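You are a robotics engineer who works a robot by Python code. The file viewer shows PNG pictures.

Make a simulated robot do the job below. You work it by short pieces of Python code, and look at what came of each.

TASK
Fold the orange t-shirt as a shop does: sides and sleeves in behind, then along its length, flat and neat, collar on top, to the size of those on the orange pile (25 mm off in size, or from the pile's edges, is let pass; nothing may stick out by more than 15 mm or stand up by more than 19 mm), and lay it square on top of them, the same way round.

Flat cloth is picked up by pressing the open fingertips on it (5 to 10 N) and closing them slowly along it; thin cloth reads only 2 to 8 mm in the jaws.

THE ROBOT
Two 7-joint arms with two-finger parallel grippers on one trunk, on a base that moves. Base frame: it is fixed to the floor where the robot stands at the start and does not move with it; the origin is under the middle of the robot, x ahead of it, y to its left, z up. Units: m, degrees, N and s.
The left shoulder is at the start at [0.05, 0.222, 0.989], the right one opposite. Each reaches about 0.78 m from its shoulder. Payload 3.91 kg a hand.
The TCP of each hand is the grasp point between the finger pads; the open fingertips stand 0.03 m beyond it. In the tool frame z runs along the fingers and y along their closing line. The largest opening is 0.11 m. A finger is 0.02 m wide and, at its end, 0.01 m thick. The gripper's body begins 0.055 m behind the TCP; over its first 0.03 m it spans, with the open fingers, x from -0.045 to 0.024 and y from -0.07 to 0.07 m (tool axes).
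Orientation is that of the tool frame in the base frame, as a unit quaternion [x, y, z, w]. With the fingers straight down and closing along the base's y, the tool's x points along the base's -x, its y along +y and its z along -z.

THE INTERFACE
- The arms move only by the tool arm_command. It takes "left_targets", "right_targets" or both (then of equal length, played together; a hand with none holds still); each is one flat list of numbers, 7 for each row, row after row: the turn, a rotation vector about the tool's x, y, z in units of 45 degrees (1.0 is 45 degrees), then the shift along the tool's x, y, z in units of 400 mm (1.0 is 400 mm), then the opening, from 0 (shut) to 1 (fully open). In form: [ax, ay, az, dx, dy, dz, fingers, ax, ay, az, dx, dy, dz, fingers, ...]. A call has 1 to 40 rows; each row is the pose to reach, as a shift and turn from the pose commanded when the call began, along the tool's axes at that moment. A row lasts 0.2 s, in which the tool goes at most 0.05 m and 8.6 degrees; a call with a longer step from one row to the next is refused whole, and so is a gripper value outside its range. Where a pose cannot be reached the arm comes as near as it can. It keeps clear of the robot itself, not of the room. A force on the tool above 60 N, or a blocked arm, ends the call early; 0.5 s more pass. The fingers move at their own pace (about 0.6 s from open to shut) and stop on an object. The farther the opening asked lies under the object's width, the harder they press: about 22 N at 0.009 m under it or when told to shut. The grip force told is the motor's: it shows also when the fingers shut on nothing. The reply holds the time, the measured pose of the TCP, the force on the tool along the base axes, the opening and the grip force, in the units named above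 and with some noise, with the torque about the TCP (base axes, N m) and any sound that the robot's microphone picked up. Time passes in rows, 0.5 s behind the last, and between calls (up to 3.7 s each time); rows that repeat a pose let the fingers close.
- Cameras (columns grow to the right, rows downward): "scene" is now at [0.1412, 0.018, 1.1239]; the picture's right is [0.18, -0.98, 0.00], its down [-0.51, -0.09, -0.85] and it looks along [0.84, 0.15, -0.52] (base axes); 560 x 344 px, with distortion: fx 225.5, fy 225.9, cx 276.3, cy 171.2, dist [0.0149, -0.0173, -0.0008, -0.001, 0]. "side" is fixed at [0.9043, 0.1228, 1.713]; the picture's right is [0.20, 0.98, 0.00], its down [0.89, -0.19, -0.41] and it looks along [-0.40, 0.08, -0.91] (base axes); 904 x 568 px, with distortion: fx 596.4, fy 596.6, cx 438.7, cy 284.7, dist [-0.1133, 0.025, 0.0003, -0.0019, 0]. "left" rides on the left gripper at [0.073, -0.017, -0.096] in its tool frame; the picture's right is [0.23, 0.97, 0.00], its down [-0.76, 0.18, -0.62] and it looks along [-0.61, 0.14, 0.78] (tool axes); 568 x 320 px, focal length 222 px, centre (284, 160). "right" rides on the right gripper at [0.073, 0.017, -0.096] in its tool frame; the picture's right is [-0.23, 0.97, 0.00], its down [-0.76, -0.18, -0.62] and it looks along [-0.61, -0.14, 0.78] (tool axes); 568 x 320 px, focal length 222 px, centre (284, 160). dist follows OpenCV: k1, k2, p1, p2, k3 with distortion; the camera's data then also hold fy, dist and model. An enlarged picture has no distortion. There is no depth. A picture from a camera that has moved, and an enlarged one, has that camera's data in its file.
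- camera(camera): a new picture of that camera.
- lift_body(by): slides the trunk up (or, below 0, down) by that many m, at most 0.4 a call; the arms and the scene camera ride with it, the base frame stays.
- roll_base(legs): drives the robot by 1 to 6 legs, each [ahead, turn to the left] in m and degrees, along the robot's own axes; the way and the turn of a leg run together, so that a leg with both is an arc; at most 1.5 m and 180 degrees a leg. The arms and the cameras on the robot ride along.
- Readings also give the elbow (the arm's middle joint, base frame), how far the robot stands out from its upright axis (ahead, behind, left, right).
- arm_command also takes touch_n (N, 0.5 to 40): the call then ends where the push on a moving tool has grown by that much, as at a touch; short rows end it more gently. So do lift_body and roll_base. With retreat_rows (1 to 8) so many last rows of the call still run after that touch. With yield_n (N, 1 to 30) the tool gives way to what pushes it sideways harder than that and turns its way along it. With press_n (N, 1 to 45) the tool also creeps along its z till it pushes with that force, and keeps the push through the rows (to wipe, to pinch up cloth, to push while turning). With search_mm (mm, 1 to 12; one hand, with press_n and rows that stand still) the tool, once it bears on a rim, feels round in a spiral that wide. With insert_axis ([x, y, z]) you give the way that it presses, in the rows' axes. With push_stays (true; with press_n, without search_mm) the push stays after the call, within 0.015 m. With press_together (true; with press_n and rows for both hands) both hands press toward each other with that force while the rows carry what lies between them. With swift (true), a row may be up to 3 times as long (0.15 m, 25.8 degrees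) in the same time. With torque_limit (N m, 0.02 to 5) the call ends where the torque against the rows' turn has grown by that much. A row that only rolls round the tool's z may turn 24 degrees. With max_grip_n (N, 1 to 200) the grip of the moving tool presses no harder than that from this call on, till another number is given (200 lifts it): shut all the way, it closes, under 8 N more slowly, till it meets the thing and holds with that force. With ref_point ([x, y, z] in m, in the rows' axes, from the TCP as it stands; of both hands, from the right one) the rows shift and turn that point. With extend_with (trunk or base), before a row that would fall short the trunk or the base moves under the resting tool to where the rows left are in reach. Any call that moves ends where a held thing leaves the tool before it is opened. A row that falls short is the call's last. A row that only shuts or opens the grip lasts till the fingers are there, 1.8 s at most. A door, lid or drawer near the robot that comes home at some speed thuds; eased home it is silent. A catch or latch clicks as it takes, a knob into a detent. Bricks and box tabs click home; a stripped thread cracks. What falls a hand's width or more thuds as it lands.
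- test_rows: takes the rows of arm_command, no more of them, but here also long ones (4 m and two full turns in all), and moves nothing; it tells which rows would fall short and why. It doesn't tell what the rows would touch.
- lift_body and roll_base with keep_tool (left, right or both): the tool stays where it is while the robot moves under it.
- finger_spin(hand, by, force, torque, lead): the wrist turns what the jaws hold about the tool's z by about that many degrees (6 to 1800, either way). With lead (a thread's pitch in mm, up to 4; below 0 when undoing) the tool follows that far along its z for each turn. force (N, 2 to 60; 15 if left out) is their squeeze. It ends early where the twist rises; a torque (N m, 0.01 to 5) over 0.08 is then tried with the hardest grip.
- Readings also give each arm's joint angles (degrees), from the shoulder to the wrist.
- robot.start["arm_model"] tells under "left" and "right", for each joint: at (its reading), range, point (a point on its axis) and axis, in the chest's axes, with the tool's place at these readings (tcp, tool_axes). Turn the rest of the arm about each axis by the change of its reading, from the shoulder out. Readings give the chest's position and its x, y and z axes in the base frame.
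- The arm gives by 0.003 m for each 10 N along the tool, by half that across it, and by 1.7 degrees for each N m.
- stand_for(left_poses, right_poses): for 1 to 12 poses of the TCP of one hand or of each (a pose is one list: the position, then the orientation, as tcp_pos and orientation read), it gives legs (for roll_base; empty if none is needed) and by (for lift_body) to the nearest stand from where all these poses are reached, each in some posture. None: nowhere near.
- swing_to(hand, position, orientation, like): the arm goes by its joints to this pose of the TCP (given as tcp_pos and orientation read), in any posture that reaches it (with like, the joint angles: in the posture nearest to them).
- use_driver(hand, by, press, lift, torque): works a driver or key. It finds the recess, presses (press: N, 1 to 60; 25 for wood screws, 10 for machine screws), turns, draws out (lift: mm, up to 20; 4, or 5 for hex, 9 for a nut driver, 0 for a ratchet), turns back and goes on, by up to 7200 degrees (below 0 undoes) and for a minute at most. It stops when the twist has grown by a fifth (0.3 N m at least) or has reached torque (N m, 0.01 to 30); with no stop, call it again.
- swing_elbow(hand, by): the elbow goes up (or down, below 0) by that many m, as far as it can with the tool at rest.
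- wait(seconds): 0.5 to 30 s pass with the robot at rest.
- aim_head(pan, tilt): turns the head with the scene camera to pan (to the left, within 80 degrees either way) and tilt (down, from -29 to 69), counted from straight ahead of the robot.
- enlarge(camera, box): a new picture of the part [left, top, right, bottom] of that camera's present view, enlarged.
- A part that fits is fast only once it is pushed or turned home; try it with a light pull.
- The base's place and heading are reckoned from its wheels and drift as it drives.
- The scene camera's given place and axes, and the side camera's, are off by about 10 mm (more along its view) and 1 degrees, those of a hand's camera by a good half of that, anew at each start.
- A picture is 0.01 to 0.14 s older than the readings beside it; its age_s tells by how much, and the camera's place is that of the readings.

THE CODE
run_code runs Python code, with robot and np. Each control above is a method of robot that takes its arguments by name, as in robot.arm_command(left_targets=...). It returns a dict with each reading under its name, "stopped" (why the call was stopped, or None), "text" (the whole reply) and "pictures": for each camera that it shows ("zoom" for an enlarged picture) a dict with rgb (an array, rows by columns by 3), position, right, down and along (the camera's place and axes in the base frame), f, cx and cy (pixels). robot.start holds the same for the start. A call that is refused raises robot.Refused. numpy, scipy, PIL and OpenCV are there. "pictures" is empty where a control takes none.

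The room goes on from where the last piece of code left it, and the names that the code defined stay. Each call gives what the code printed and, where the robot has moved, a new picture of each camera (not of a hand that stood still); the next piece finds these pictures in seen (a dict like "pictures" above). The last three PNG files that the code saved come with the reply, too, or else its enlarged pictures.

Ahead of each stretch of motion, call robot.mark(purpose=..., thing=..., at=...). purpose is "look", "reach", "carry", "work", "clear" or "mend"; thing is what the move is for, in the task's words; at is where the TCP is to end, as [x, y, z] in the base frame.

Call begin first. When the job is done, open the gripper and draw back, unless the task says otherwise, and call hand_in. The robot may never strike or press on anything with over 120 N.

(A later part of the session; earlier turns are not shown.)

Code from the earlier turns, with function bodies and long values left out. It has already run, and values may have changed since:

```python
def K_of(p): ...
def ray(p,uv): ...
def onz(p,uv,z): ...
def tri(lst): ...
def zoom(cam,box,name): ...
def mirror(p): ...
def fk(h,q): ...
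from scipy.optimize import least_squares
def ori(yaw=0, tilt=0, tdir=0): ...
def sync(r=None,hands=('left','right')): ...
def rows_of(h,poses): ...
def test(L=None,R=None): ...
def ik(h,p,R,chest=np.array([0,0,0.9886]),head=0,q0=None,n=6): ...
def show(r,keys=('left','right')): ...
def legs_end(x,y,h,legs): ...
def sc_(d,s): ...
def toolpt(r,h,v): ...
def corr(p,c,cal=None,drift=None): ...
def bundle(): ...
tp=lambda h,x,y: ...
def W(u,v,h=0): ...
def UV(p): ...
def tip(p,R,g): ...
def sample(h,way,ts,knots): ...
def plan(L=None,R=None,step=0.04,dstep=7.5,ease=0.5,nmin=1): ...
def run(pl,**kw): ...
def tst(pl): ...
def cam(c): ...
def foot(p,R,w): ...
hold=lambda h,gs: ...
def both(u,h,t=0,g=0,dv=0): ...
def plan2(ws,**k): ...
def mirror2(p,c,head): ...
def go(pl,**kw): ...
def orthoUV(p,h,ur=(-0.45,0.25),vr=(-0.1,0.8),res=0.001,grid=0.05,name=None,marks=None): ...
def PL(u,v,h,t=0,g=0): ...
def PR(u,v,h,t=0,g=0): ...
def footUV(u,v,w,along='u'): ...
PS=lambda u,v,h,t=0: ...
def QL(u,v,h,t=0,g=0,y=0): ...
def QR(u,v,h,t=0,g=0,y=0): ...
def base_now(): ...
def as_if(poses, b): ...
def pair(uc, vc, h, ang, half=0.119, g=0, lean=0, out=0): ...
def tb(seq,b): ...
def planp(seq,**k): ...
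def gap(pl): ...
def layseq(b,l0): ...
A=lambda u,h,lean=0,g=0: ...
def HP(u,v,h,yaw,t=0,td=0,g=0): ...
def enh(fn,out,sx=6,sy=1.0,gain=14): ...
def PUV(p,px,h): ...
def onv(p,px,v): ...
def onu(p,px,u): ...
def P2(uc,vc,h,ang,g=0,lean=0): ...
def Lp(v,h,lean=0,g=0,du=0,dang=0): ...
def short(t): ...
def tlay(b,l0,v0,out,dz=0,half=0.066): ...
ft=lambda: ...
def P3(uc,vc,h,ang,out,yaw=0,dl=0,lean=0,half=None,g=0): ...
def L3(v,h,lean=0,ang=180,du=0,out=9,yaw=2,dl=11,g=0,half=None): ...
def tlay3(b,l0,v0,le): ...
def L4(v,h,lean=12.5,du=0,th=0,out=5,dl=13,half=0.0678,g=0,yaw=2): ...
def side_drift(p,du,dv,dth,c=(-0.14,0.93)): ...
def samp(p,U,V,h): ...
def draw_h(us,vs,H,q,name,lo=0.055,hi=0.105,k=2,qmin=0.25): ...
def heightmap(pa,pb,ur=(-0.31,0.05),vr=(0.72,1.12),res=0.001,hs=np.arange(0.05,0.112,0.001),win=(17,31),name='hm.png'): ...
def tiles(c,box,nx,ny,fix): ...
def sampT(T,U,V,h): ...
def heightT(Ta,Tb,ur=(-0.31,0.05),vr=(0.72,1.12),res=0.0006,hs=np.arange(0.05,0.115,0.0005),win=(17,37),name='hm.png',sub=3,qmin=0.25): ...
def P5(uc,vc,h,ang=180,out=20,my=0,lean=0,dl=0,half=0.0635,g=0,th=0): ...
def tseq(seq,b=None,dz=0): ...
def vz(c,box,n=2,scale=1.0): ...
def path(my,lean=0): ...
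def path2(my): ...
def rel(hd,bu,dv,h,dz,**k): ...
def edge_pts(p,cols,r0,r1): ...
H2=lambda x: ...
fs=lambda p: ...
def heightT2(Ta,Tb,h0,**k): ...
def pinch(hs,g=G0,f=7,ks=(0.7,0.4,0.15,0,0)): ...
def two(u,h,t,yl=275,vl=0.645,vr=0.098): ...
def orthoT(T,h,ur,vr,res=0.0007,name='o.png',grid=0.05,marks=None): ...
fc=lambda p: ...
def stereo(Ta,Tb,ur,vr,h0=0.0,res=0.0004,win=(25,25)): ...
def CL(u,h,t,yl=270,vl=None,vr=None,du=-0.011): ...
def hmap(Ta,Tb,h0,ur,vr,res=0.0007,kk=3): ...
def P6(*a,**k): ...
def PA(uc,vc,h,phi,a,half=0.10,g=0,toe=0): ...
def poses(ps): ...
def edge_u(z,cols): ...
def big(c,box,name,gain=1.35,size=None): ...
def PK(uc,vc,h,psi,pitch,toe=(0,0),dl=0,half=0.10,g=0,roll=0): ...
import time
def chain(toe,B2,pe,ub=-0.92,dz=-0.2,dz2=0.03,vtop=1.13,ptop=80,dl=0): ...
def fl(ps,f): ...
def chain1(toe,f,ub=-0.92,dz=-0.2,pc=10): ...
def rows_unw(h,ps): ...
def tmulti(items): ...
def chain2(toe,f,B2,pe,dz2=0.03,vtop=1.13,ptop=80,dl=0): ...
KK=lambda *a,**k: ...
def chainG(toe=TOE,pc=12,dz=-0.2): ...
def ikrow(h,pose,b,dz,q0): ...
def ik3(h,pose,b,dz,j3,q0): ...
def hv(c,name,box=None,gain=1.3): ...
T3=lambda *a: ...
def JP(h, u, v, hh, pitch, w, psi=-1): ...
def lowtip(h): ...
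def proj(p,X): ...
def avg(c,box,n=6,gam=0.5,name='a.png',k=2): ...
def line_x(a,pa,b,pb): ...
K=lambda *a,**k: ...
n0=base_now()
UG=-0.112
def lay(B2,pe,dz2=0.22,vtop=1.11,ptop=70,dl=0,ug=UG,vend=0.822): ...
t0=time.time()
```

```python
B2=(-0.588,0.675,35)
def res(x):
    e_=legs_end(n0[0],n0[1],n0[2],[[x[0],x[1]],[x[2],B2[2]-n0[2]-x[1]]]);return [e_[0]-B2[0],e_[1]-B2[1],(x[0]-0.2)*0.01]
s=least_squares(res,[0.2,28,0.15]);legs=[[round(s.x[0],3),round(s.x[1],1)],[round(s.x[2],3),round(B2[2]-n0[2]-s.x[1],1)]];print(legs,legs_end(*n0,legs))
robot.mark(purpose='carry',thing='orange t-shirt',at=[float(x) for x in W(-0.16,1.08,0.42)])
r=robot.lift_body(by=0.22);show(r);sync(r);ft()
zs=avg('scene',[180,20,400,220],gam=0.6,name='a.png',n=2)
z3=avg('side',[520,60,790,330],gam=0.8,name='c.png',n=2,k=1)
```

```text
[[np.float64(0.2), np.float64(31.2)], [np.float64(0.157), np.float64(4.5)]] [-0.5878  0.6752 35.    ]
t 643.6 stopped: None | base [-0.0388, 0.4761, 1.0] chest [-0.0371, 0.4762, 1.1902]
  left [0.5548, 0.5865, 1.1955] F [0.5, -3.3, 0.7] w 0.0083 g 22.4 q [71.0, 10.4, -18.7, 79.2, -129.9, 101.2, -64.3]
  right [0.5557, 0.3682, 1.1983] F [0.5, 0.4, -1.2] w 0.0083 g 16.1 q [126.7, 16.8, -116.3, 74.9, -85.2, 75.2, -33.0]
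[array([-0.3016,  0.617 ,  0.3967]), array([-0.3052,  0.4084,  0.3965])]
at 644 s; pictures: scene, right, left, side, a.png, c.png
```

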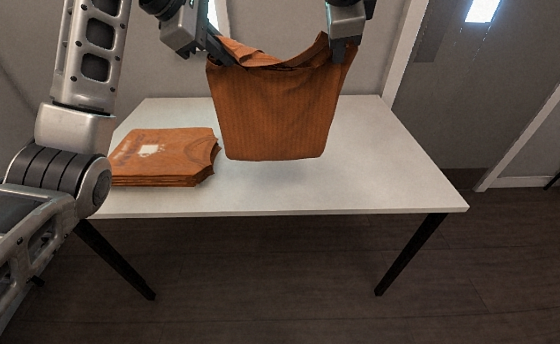

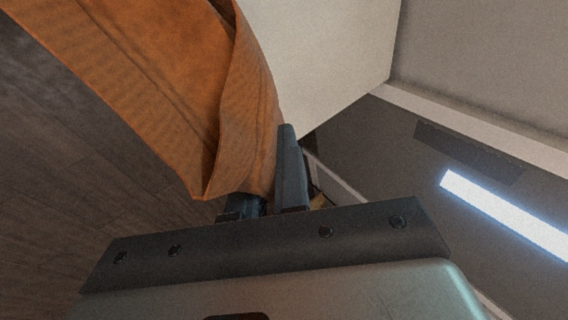

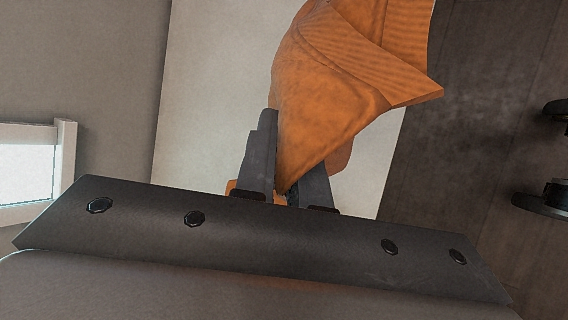

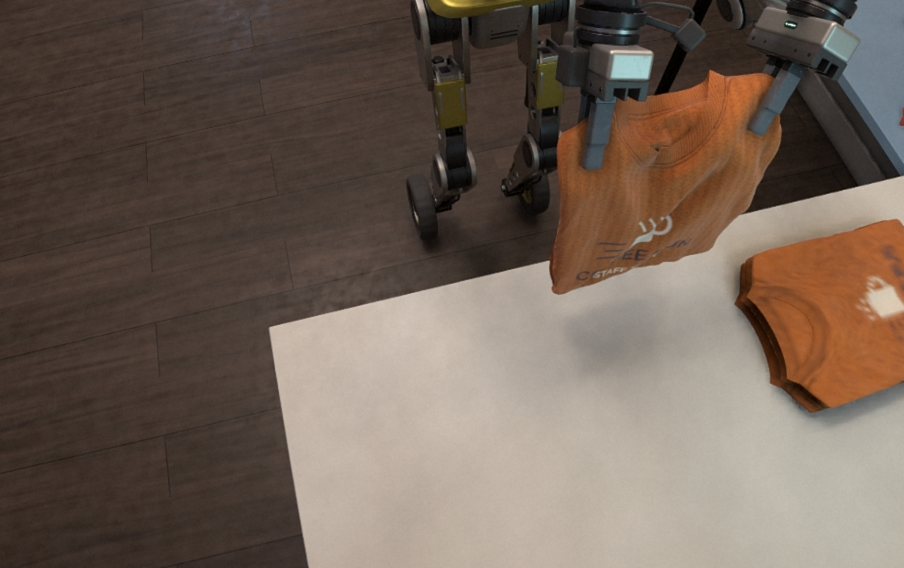

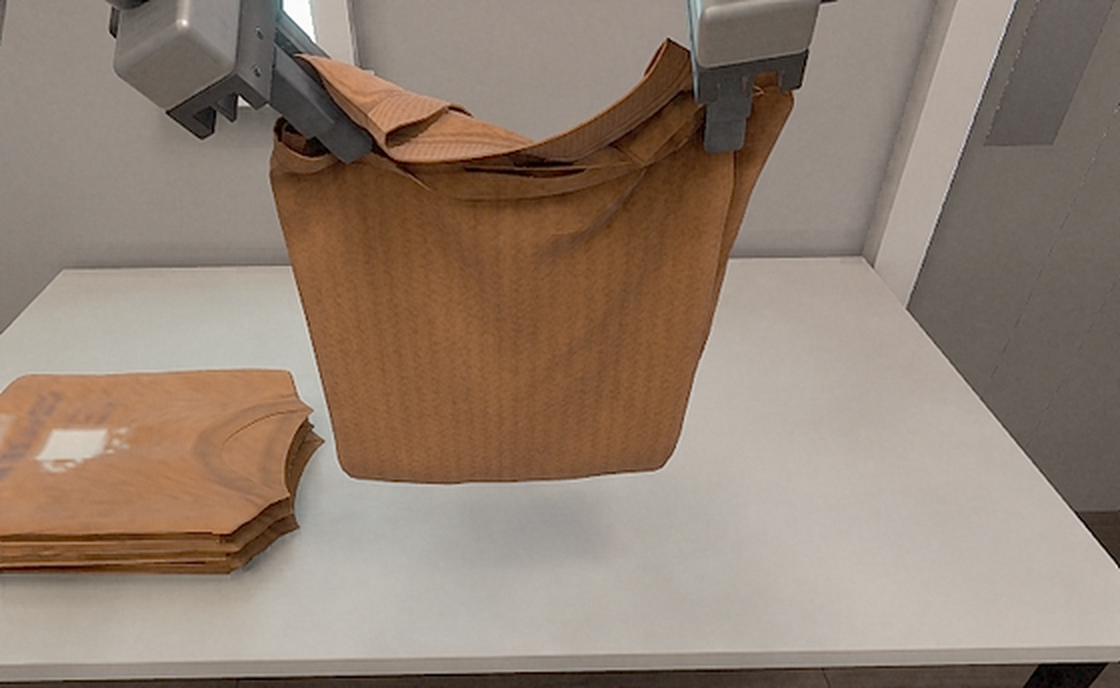

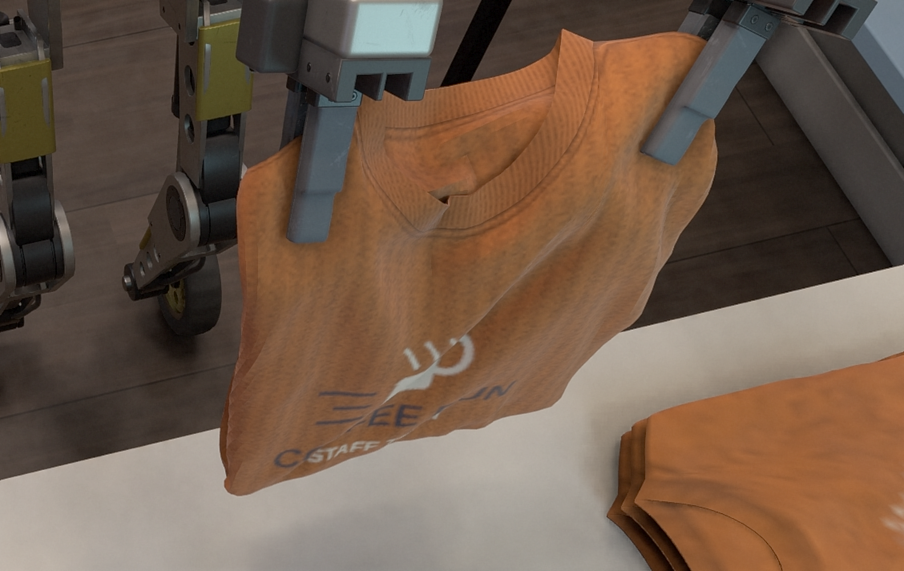

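```python
print([onu(zs,H2(p),-0.30) for p in[(345,474),(470,483),(665,466),(272,165),(790,100)]])
r=robot.roll_base(legs=[[float(a),float(b)] for a,b in legs]);show(r);sync(r);print(base_now());ft()
```

```text
[array([-0.3  ,  0.664,  0.145]), array([-0.3  ,  0.566,  0.131]), array([-0.3  ,  0.41 ,  0.142]), array([-0.3  ,  0.67 ,  0.379]), array([-0.3  ,  0.37 ,  0.407])]
t 649.0 stopped: None | base [0.2873, 0.6177, 35.8] chest [0.2874, 0.6215, 1.1902]
  left [0.7075, 1.0518, 1.1963] F [3.0, -2.1, 0.5] w 0.0083 g 21.6 q [71.2, 10.4, -18.8, 79.1, -129.7, 101.3, -64.2]
  right [0.8335, 0.8748, 1.1987] F [-1.8, -0.4, -0.3] w 0.0083 g 16.4 q [126.8, 16.9, -116.3, 75.2, -85.4, 75.2, -32.6]
[-0.5818  0.6751 34.1   ]
[array([-0.1291,  1.0883,  0.3974]), array([-0.0122,  0.9168,  0.397 ])]
at 649 s; pictures: scene, right, left, side
```

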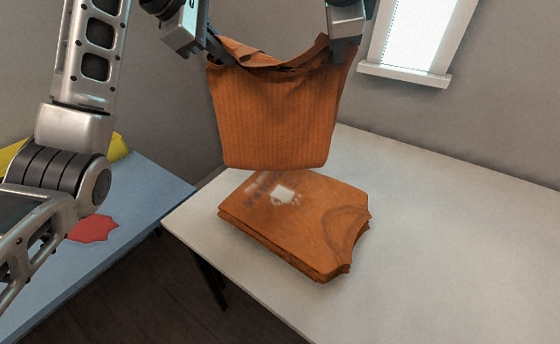

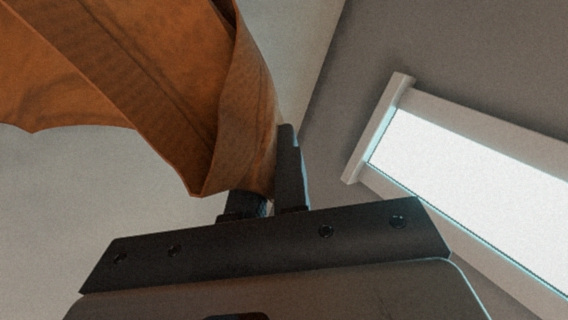

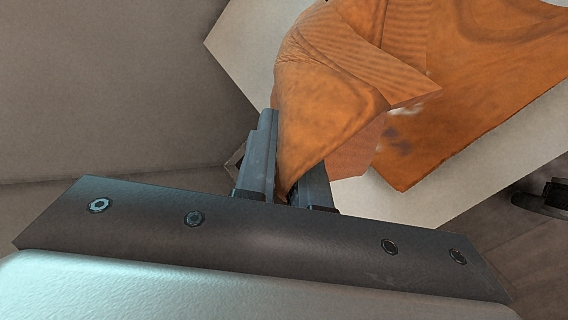

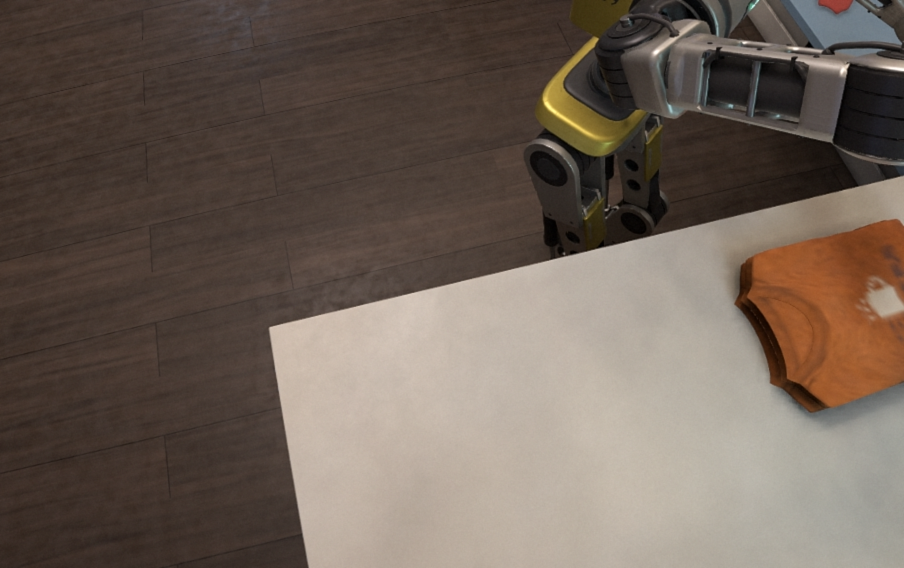

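```python
Tp=tiles('scene',[205,155,385,295],3,3,fc)
orthoT(Tp,0.055,(-0.32,0.08),(0.68,1.18),res=0.0005,name='a.png')
Tq=tiles('side',[720,200,904,425],2,3,fs)
orthoT(Tq,0.055,(-0.32,0.08),(0.68,1.18),res=0.0005,name='b.png')
Tl=tiles('left',[360,0,568,210],2,3,lambda p:corr(p,'left'))
orthoT(Tl,0.055,(-0.32,0.08),(0.68,1.18),res=0.0005,name='c.png')
```

```text
at 652 s; pictures: a.png, b.png, c.png
```

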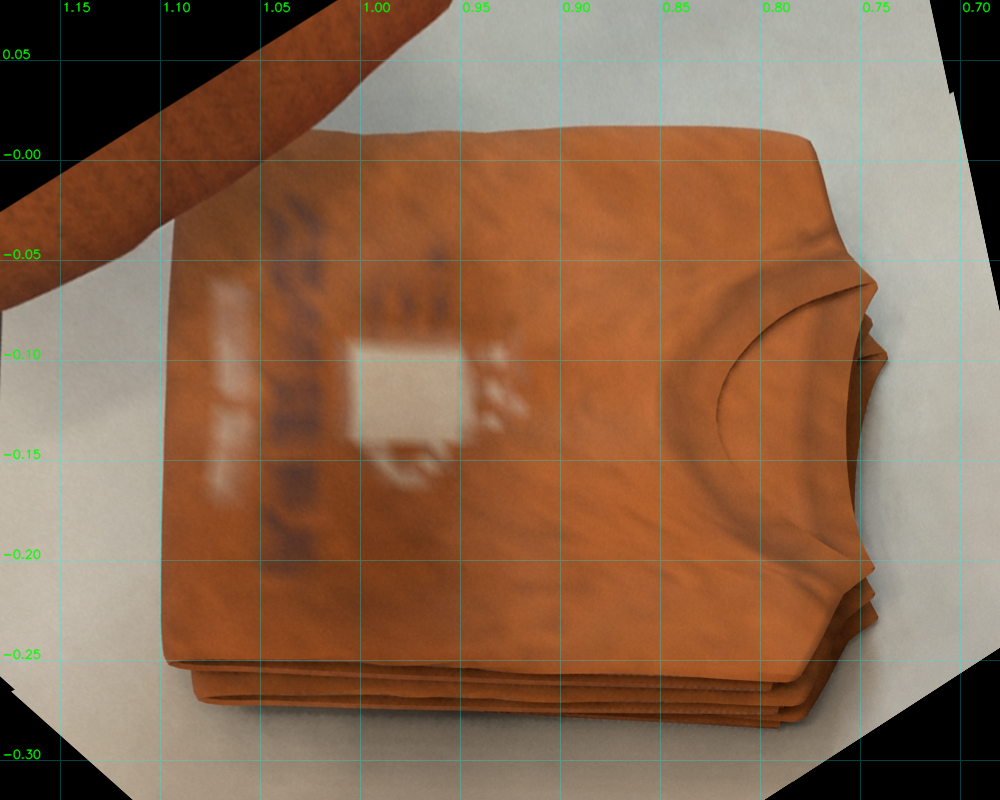

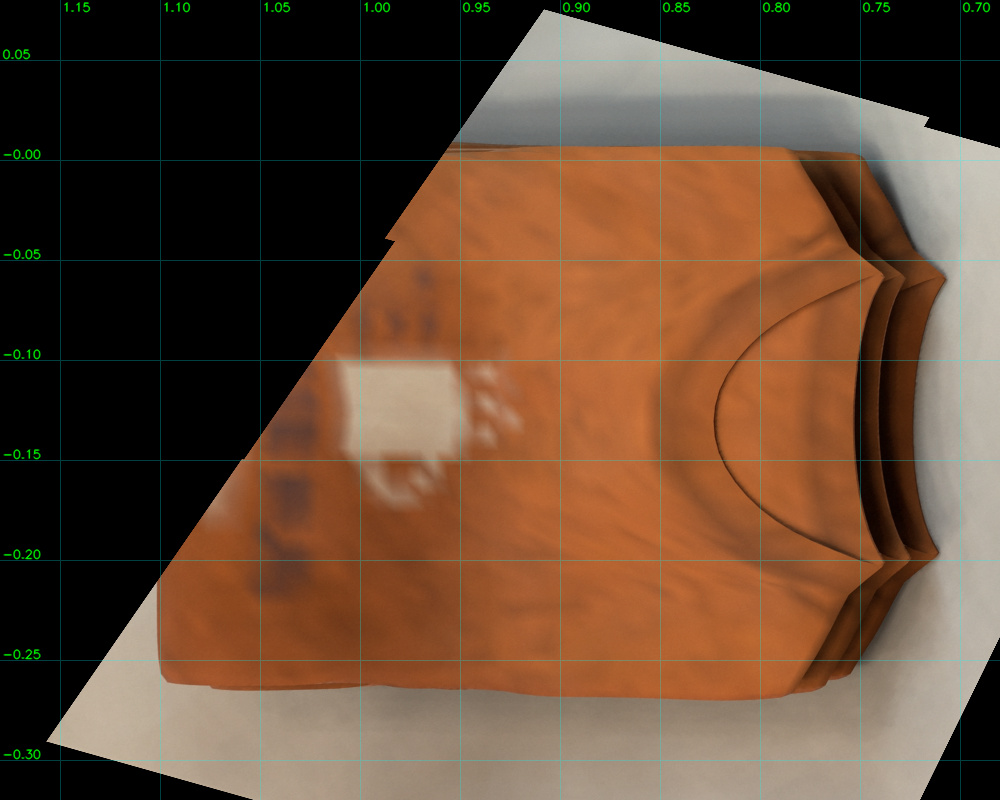

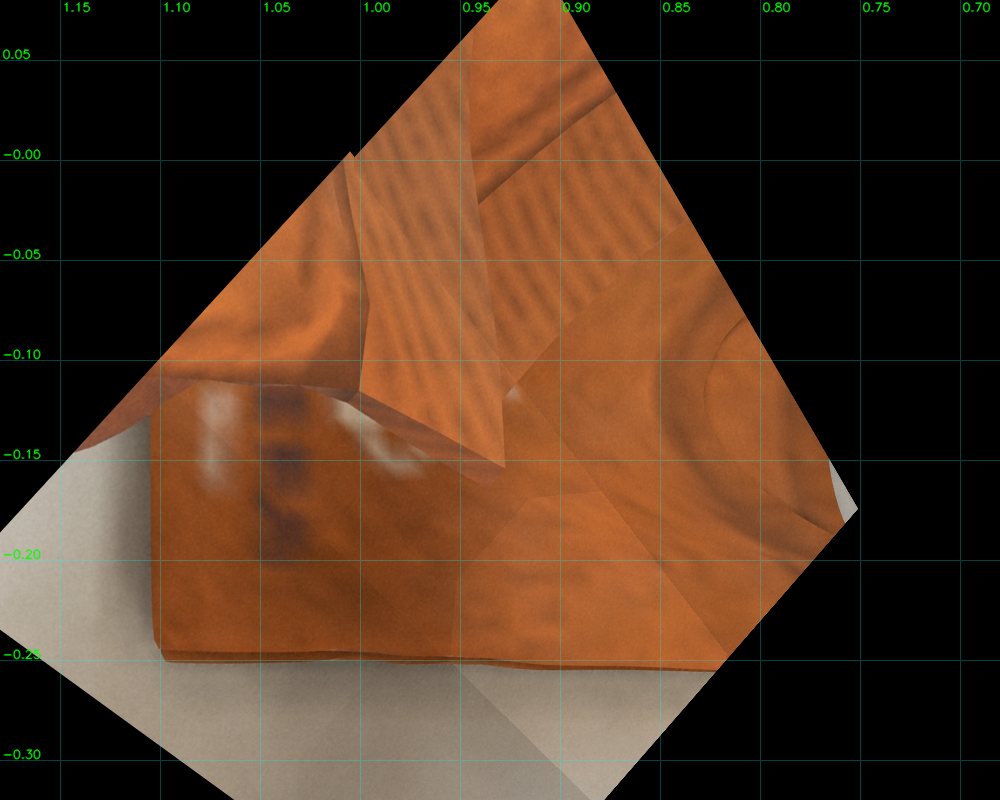

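```python
UG=-0.110;PS=87.8
ug=lambda v:UG+(v-0.822)*0.04
n0=base_now()
turn=[K(-0.085,1.045,0.39,55,55),K(-0.097,1.085,0.372,77,52),K(ug(1.095),1.095,0.345,PS,50)]
laysq=[(1.07,0.295,50),(1.00,0.235,50),(0.93,0.165,50),(0.872,0.112,50),(0.842,0.086,50),(0.822,0.074,50),(0.792,0.082,51),(0.765,0.10,54)]
lw=[K(ug(v),v,h,PS,p) for v,h,p in laysq]
print(tseq(turn+lw))
pl=planp(turn,step=0.02,dstep=3.6,ease=0.8);print(len(pl['left']),gap(pl))
robot.mark(purpose='carry',thing='orange t-shirt',at=[float(x) for x in lw[5][0][0]])
if tseq(turn+lw[:7])=='OK':
    r=go(pl);ft()
    zs=avg('scene',[120,0,400,260],gam=0.7,name='a.png',n=1)
```

```text
OK
16 0.062383193573806214
t 656.2 stopped: None | base [0.2878, 0.618, 35.9] chest [0.2876, 0.6216, 1.1899]
  left [0.6375, 1.0397, 1.1415] F [3.8, -1.4, -0.4] w 0.0083 g 22.1 q [80.8, 30.6, -63.8, 110.0, -140.7, 104.2, 12.9]
  right [0.8552, 1.0355, 1.1453] F [-1.5, 0.7, 0.1] w 0.0079 g 15.6 q [101.2, -2.9, -95.3, 23.6, -71.4, 57.8, -115.0]
   ["left joints allow a turn about the tool's z of: [210.0, -180.0]", "right joints allow a turn about the tool's z of: [290.0, -60.0]", 'stops so far: 2']
[array([-0.203,  1.099,  0.345]), array([0.0048, 1.091 , 0.345 ])]
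at 656 s; pictures: scene, right, left, side, a.png
```

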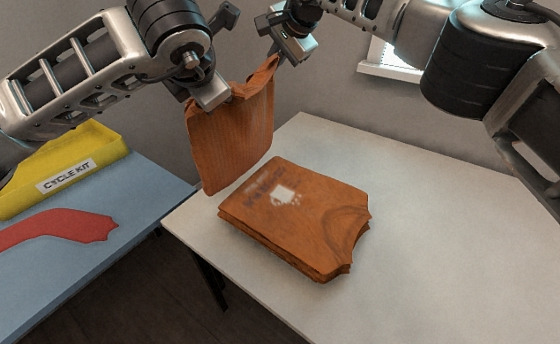

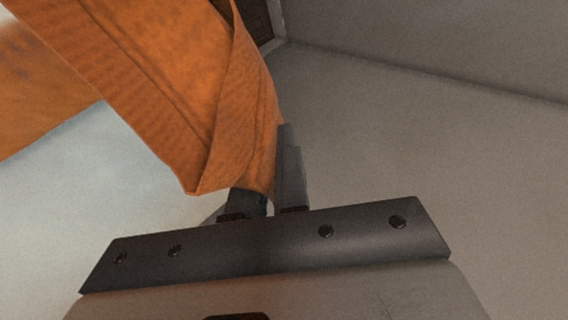

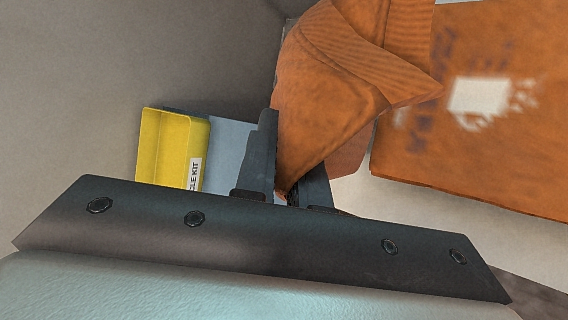

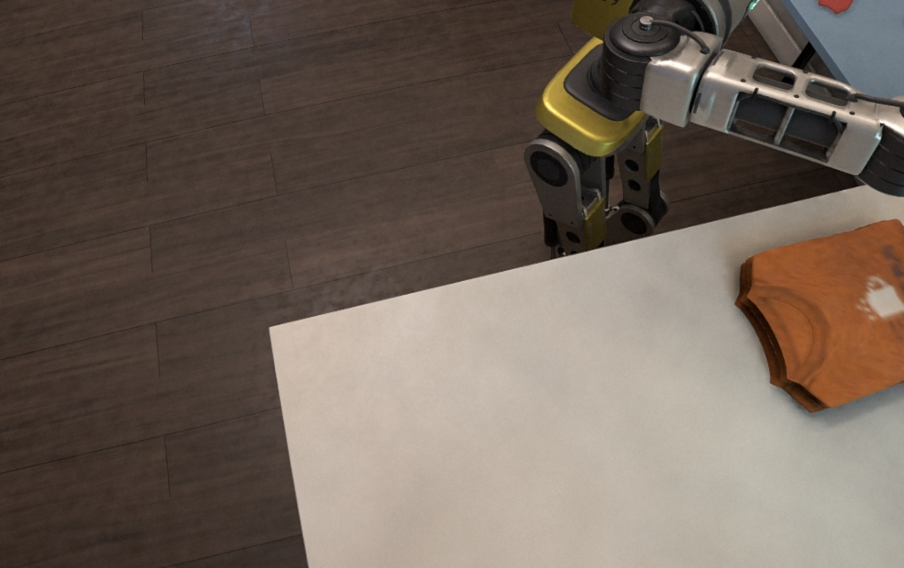

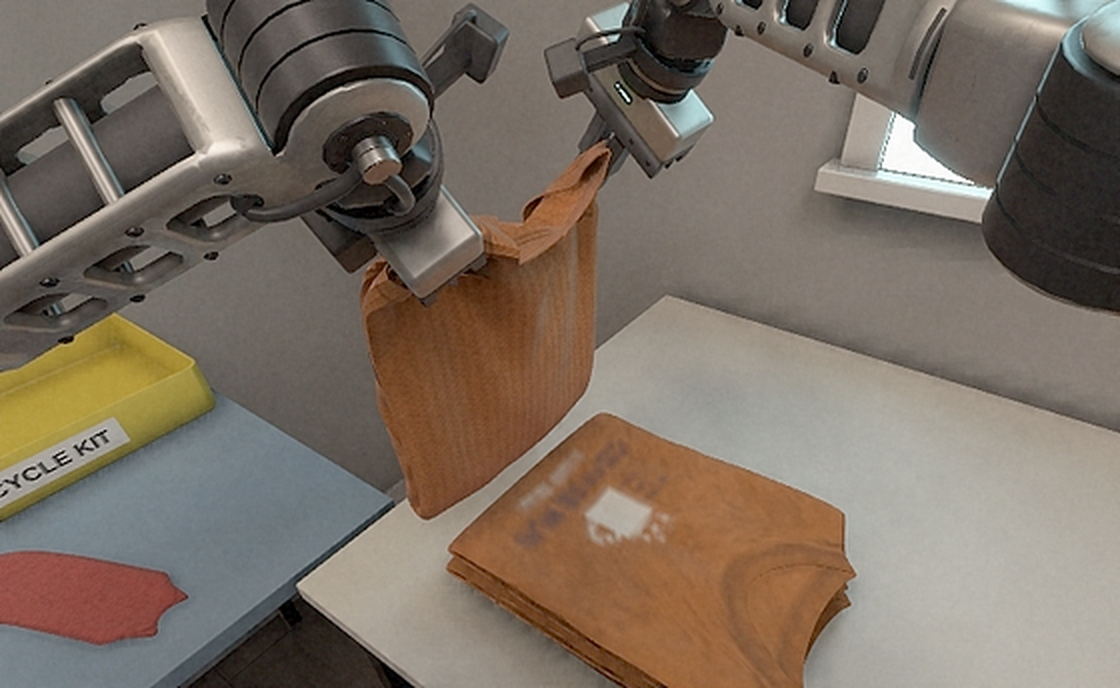

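```python
zs=avg('scene',[180,120,320,215],gam=0.7,name='a.png',n=1)
zl=avg('left',[310,90,420,200],gam=0.7,name='b.png',n=1)
```

```text
at 656 s; pictures: a.png, b.png
```

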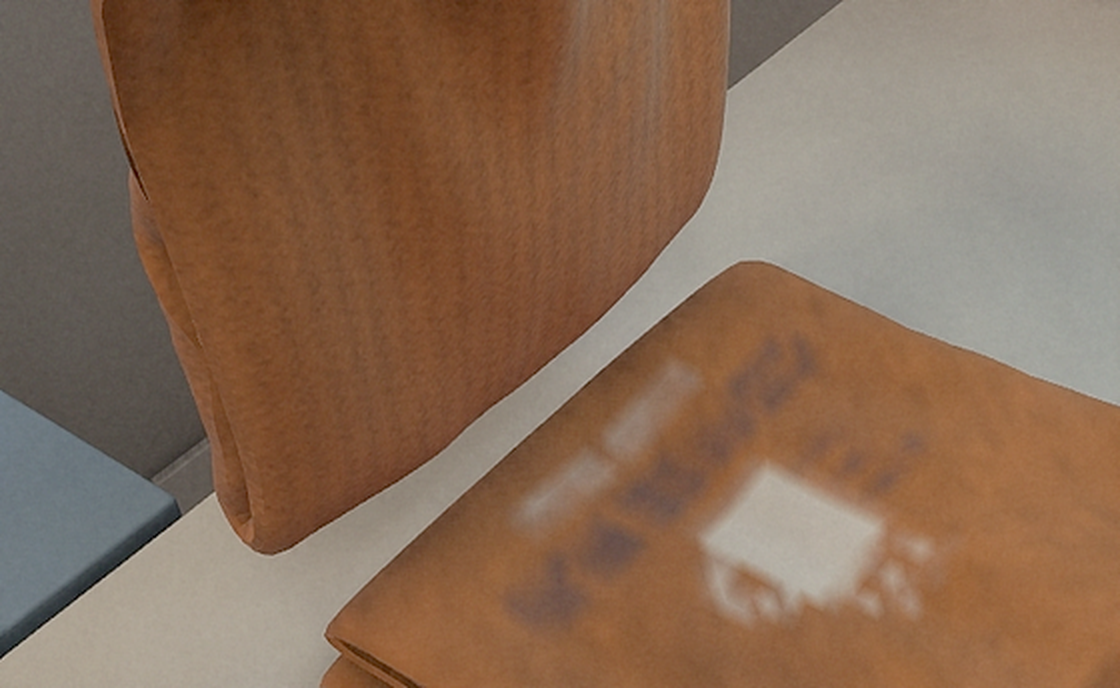

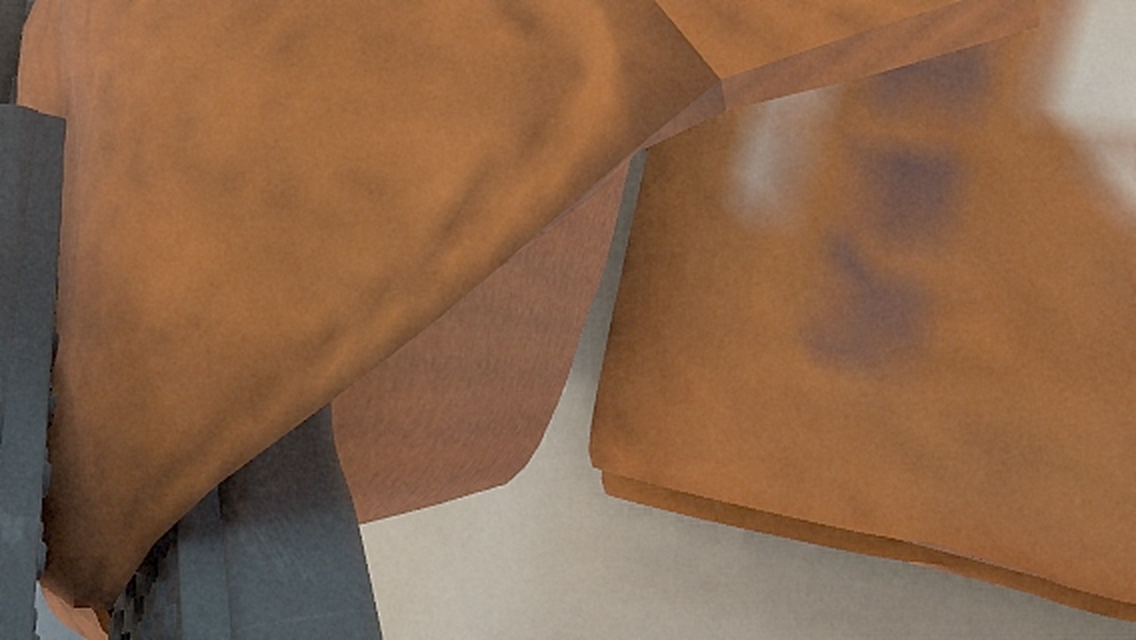

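```python
print('packet corner',T3((zs,(258,548)),(zl,(512,481))),'pile corner',T3((zs,(326,634)),(zl,(593,465))))
print('pile far corner',PUV(zs,H2((748,258)),0.055),'packet far corner',[PUV(zs,H2((706,200)),h) for h in(0.08,0.095)],'mid',[PUV(zs,H2((580,338)),h) for h in(0.075,0.085)])
```

```text
packet corner (array([-0.2523,  1.1163,  0.0909]), [np.float64(0.0019), np.float64(0.0019)]) pile corner (array([-0.2459,  1.104 ,  0.0432]), [np.float64(0.0001), np.float64(0.0001)])
pile far corner [0.016 1.085 0.055] packet far corner [array([0.016, 1.107, 0.08 ]), array([-0.001,  1.095,  0.095])] mid [array([-0.088,  1.102,  0.075]), array([-0.096,  1.094,  0.085])]
at 656 s; pictures: none, as the robot has not moved
```

```python
UG=-0.107
laysq=[(1.094,0.315,50),(1.06,0.283,50),(1.00,0.235,50),(0.93,0.168,50),(0.875,0.114,50),(0.845,0.086,50)]
lw=[K(ug(v),v,h,PS,p) for v,h,p in laysq]
pl=planp(lw,step=0.02,dstep=3.6,ease=0.6);print(len(pl['left']),gap(pl))
r=go(pl);ft()
Tp=tiles('scene',[200,135,390,295],3,3,fc)
orthoT(Tp,0.078,(-0.32,0.08),(0.68,1.18),res=0.0005,name='a.png')
Tq=tiles('side',[720,200,904,425],2,3,fs)
orthoT(Tq,0.078,(-0.32,0.08),(0.68,1.18),res=0.0005,name='b.png')
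zs=avg('scene',[190,130,400,295],gam=0.8,name='c.png',n=1)
```

```text
21 0.06309374988108767
t 661.0 stopped: None | base [0.2878, 0.618, 35.9] chest [0.2875, 0.6215, 1.1909]
  left [0.6384, 0.7893, 0.8825] F [2.7, -1.7, 2.8] w 0.0083 g 22.4 q [81.1, -12.1, -119.2, 97.2, -140.7, 96.4, 73.6]
  right [0.8548, 0.785, 0.8869] F [-0.4, 1.1, 1.3] w 0.0079 g 15.9 q [86.8, 49.1, -116.6, 90.7, -102.3, 20.4, -89.0]
   ["left joints allow a turn about the tool's z of: [260.0, -110.0]", "right joints allow a turn about the tool's z of: [270.0, -100.0]", 'stops so far: 2']
[array([-0.21 ,  0.849,  0.086]), array([-0.0022,  0.841 ,  0.086 ])]
at 661 s; pictures: scene, right, left, side, a.png, b.png, c.png
```

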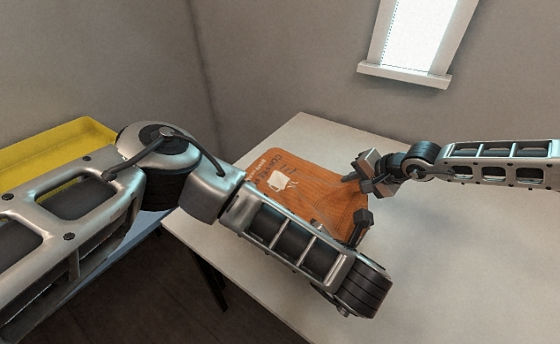

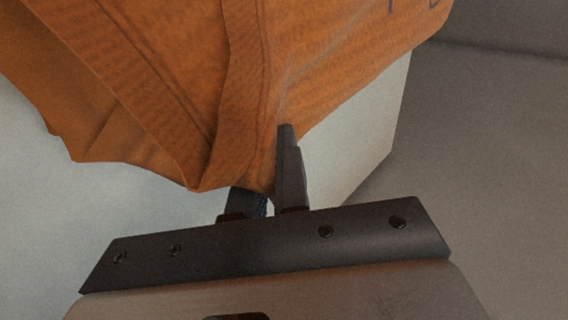

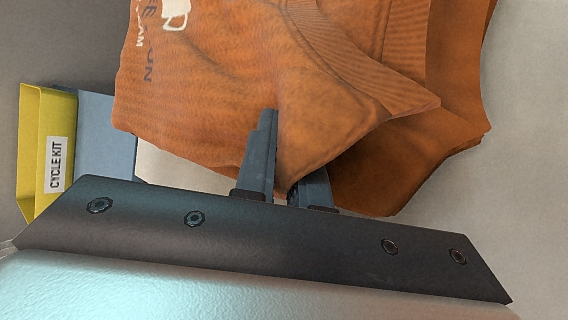

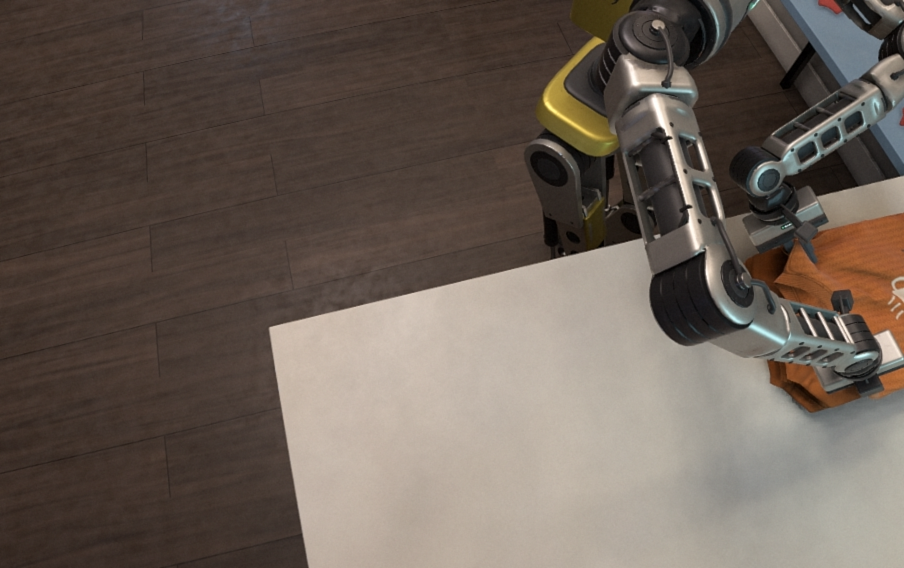

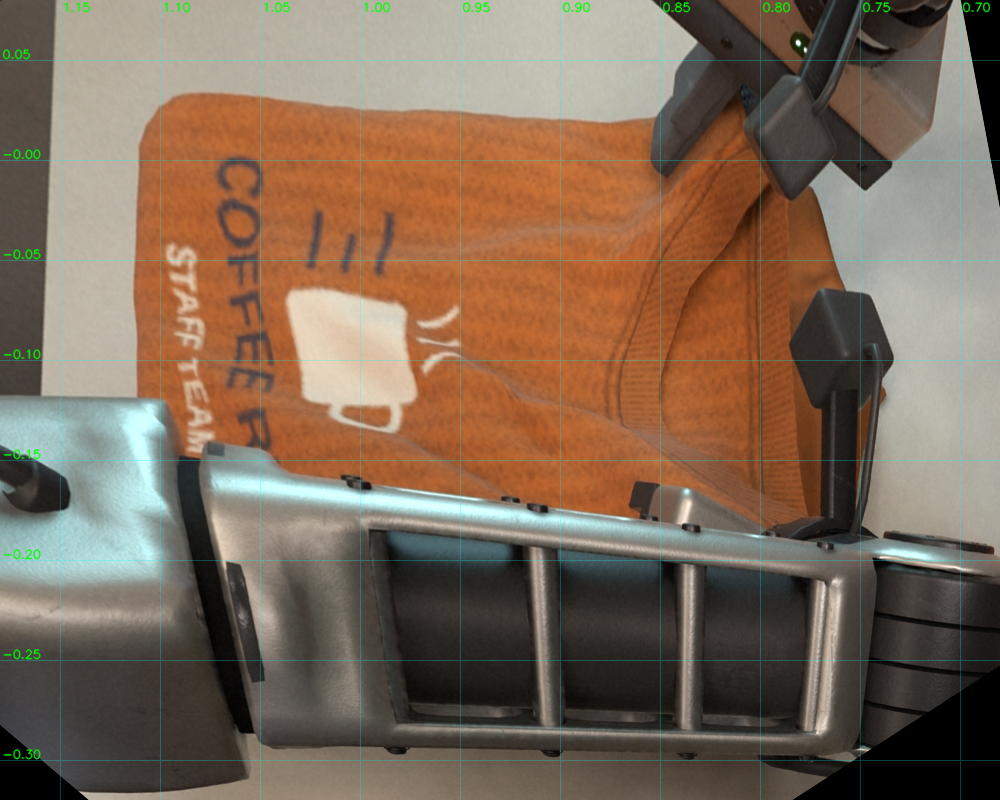

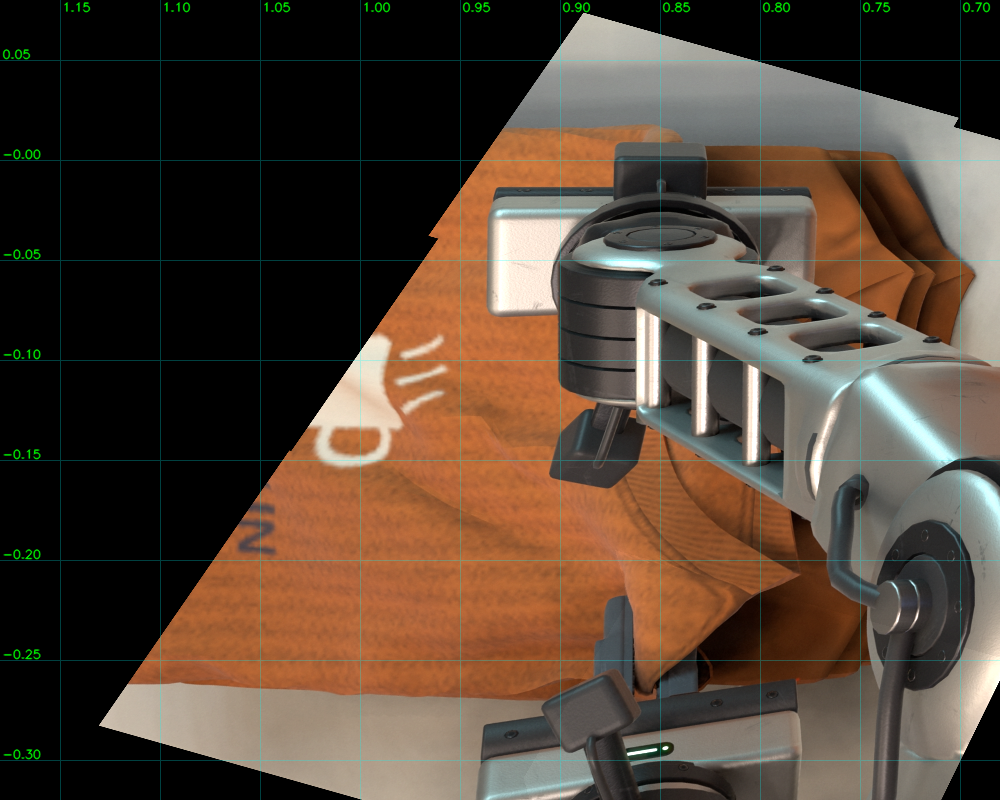

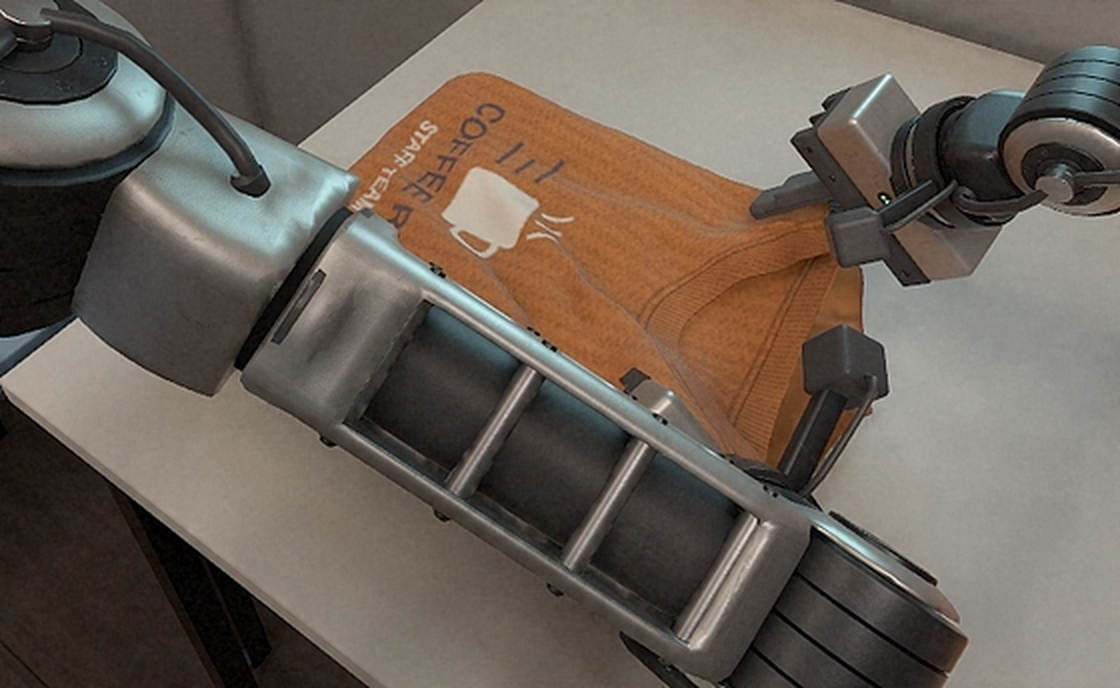

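```python
Tl=tiles('left',[100,0,500,220],4,3,lambda p:corr(p,'left'))
orthoT(Tl,0.078,(-0.32,0.08),(0.68,1.18),res=0.0005,name='a.png')
Tr=tiles('right',[30,0,470,200],4,3,lambda p:corr(p,'right'))
orthoT(Tr,0.078,(-0.32,0.08),(0.68,1.18),res=0.0005,name='b.png')
print([np.round(UV(t[0]['position']),3) for t in(Tp,Tq,Tl,Tr)])
```

```text
[array([-0.478,  0.753,  0.535]), array([0.013, 0.153, 0.936]), array([-0.214,  0.768,  0.204]), array([-0.11 ,  0.791,  0.191])]
at 661 s; pictures: a.png, b.png
```

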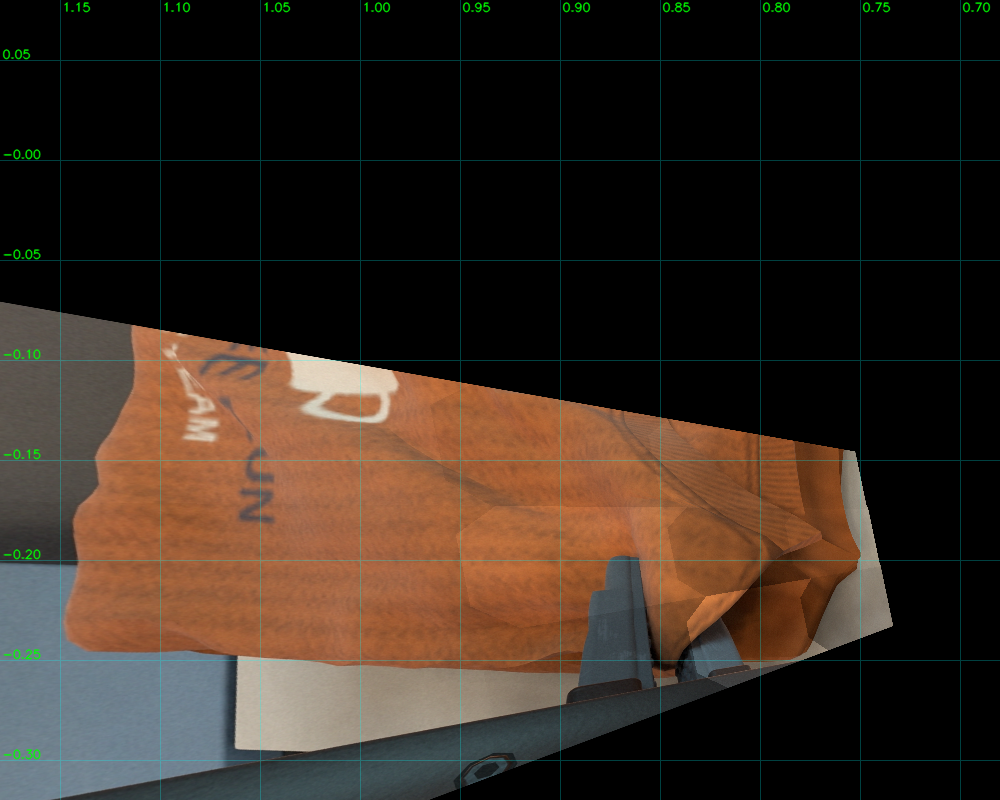

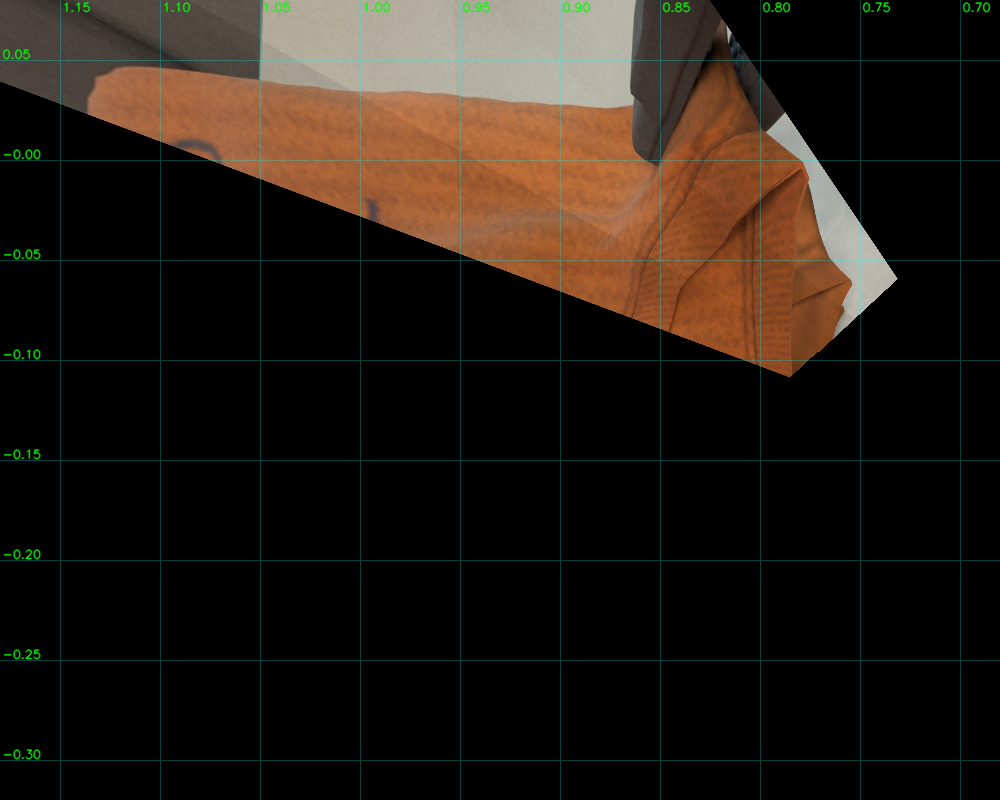

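```python
ze=avg('scene',[215,240,345,344],gam=0.8,name='a.png',n=1)
zq=avg('side',[560,150,904,280],gam=0.8,name='b.png',n=1,k=1)
```

```text
at 661 s; pictures: a.png, b.png
```

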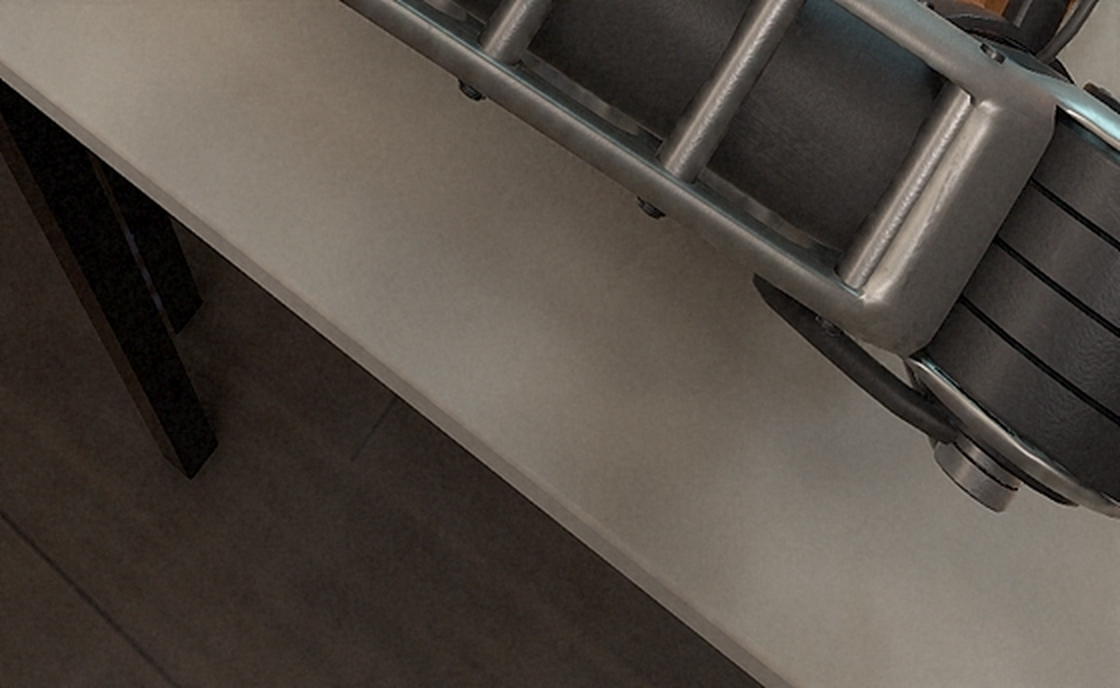

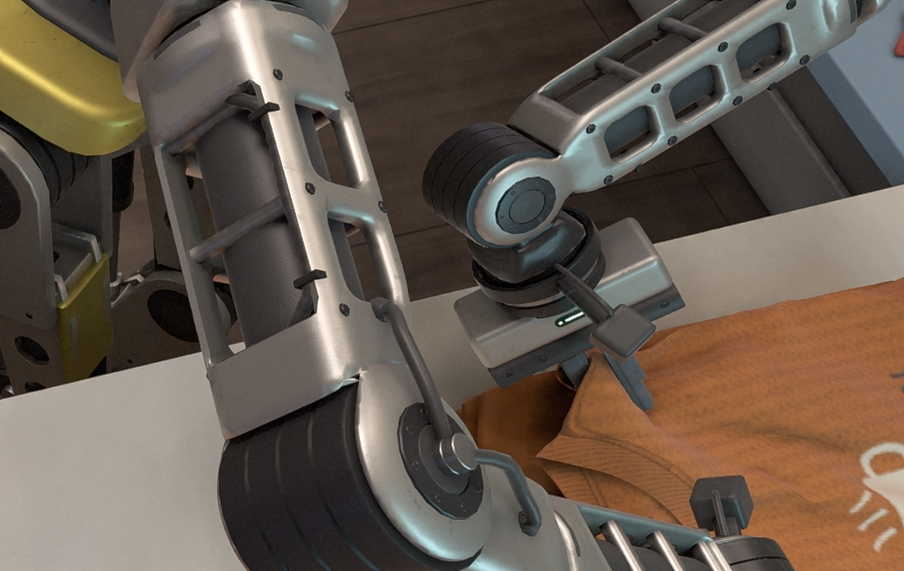

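```python
print('scene edge',[PUV(ze,H2(p),0.002) for p in[(100,137),(440,408),(770,673)]])
print('side edge',[PUV(zq,p,0.002) for p in[(5,399),(200,352),(440,296),(660,243),(900,186)]])
for du in(0.006,):
    fs2=lambda p,du=du: side_drift(p,0.005+du,0.003,-1.4,(-0.25,0.5))
    Tq=tiles('side',[740,200,904,425],2,3,fs2)
    us,vs,H,q=hmap(Tq,Tp,0.055,(-0.28,0.04),(0.80,1.12),kk=4)
print(T3((Tq[0],(0,0)),(Tp[0],(0,0))) and '')
```

```text
scene edge [array([-0.355,  1.035,  0.002]), array([-0.36 ,  0.876,  0.002]), array([-0.365,  0.755,  0.002])]
side edge [array([-0.374,  0.483,  0.002]), array([-0.372,  0.637,  0.002]), array([-0.367,  0.833,  0.002]), array([-0.364,  1.019,  0.002]), array([-0.359,  1.229,  0.002])]
at 661 s; pictures: hm.png
```

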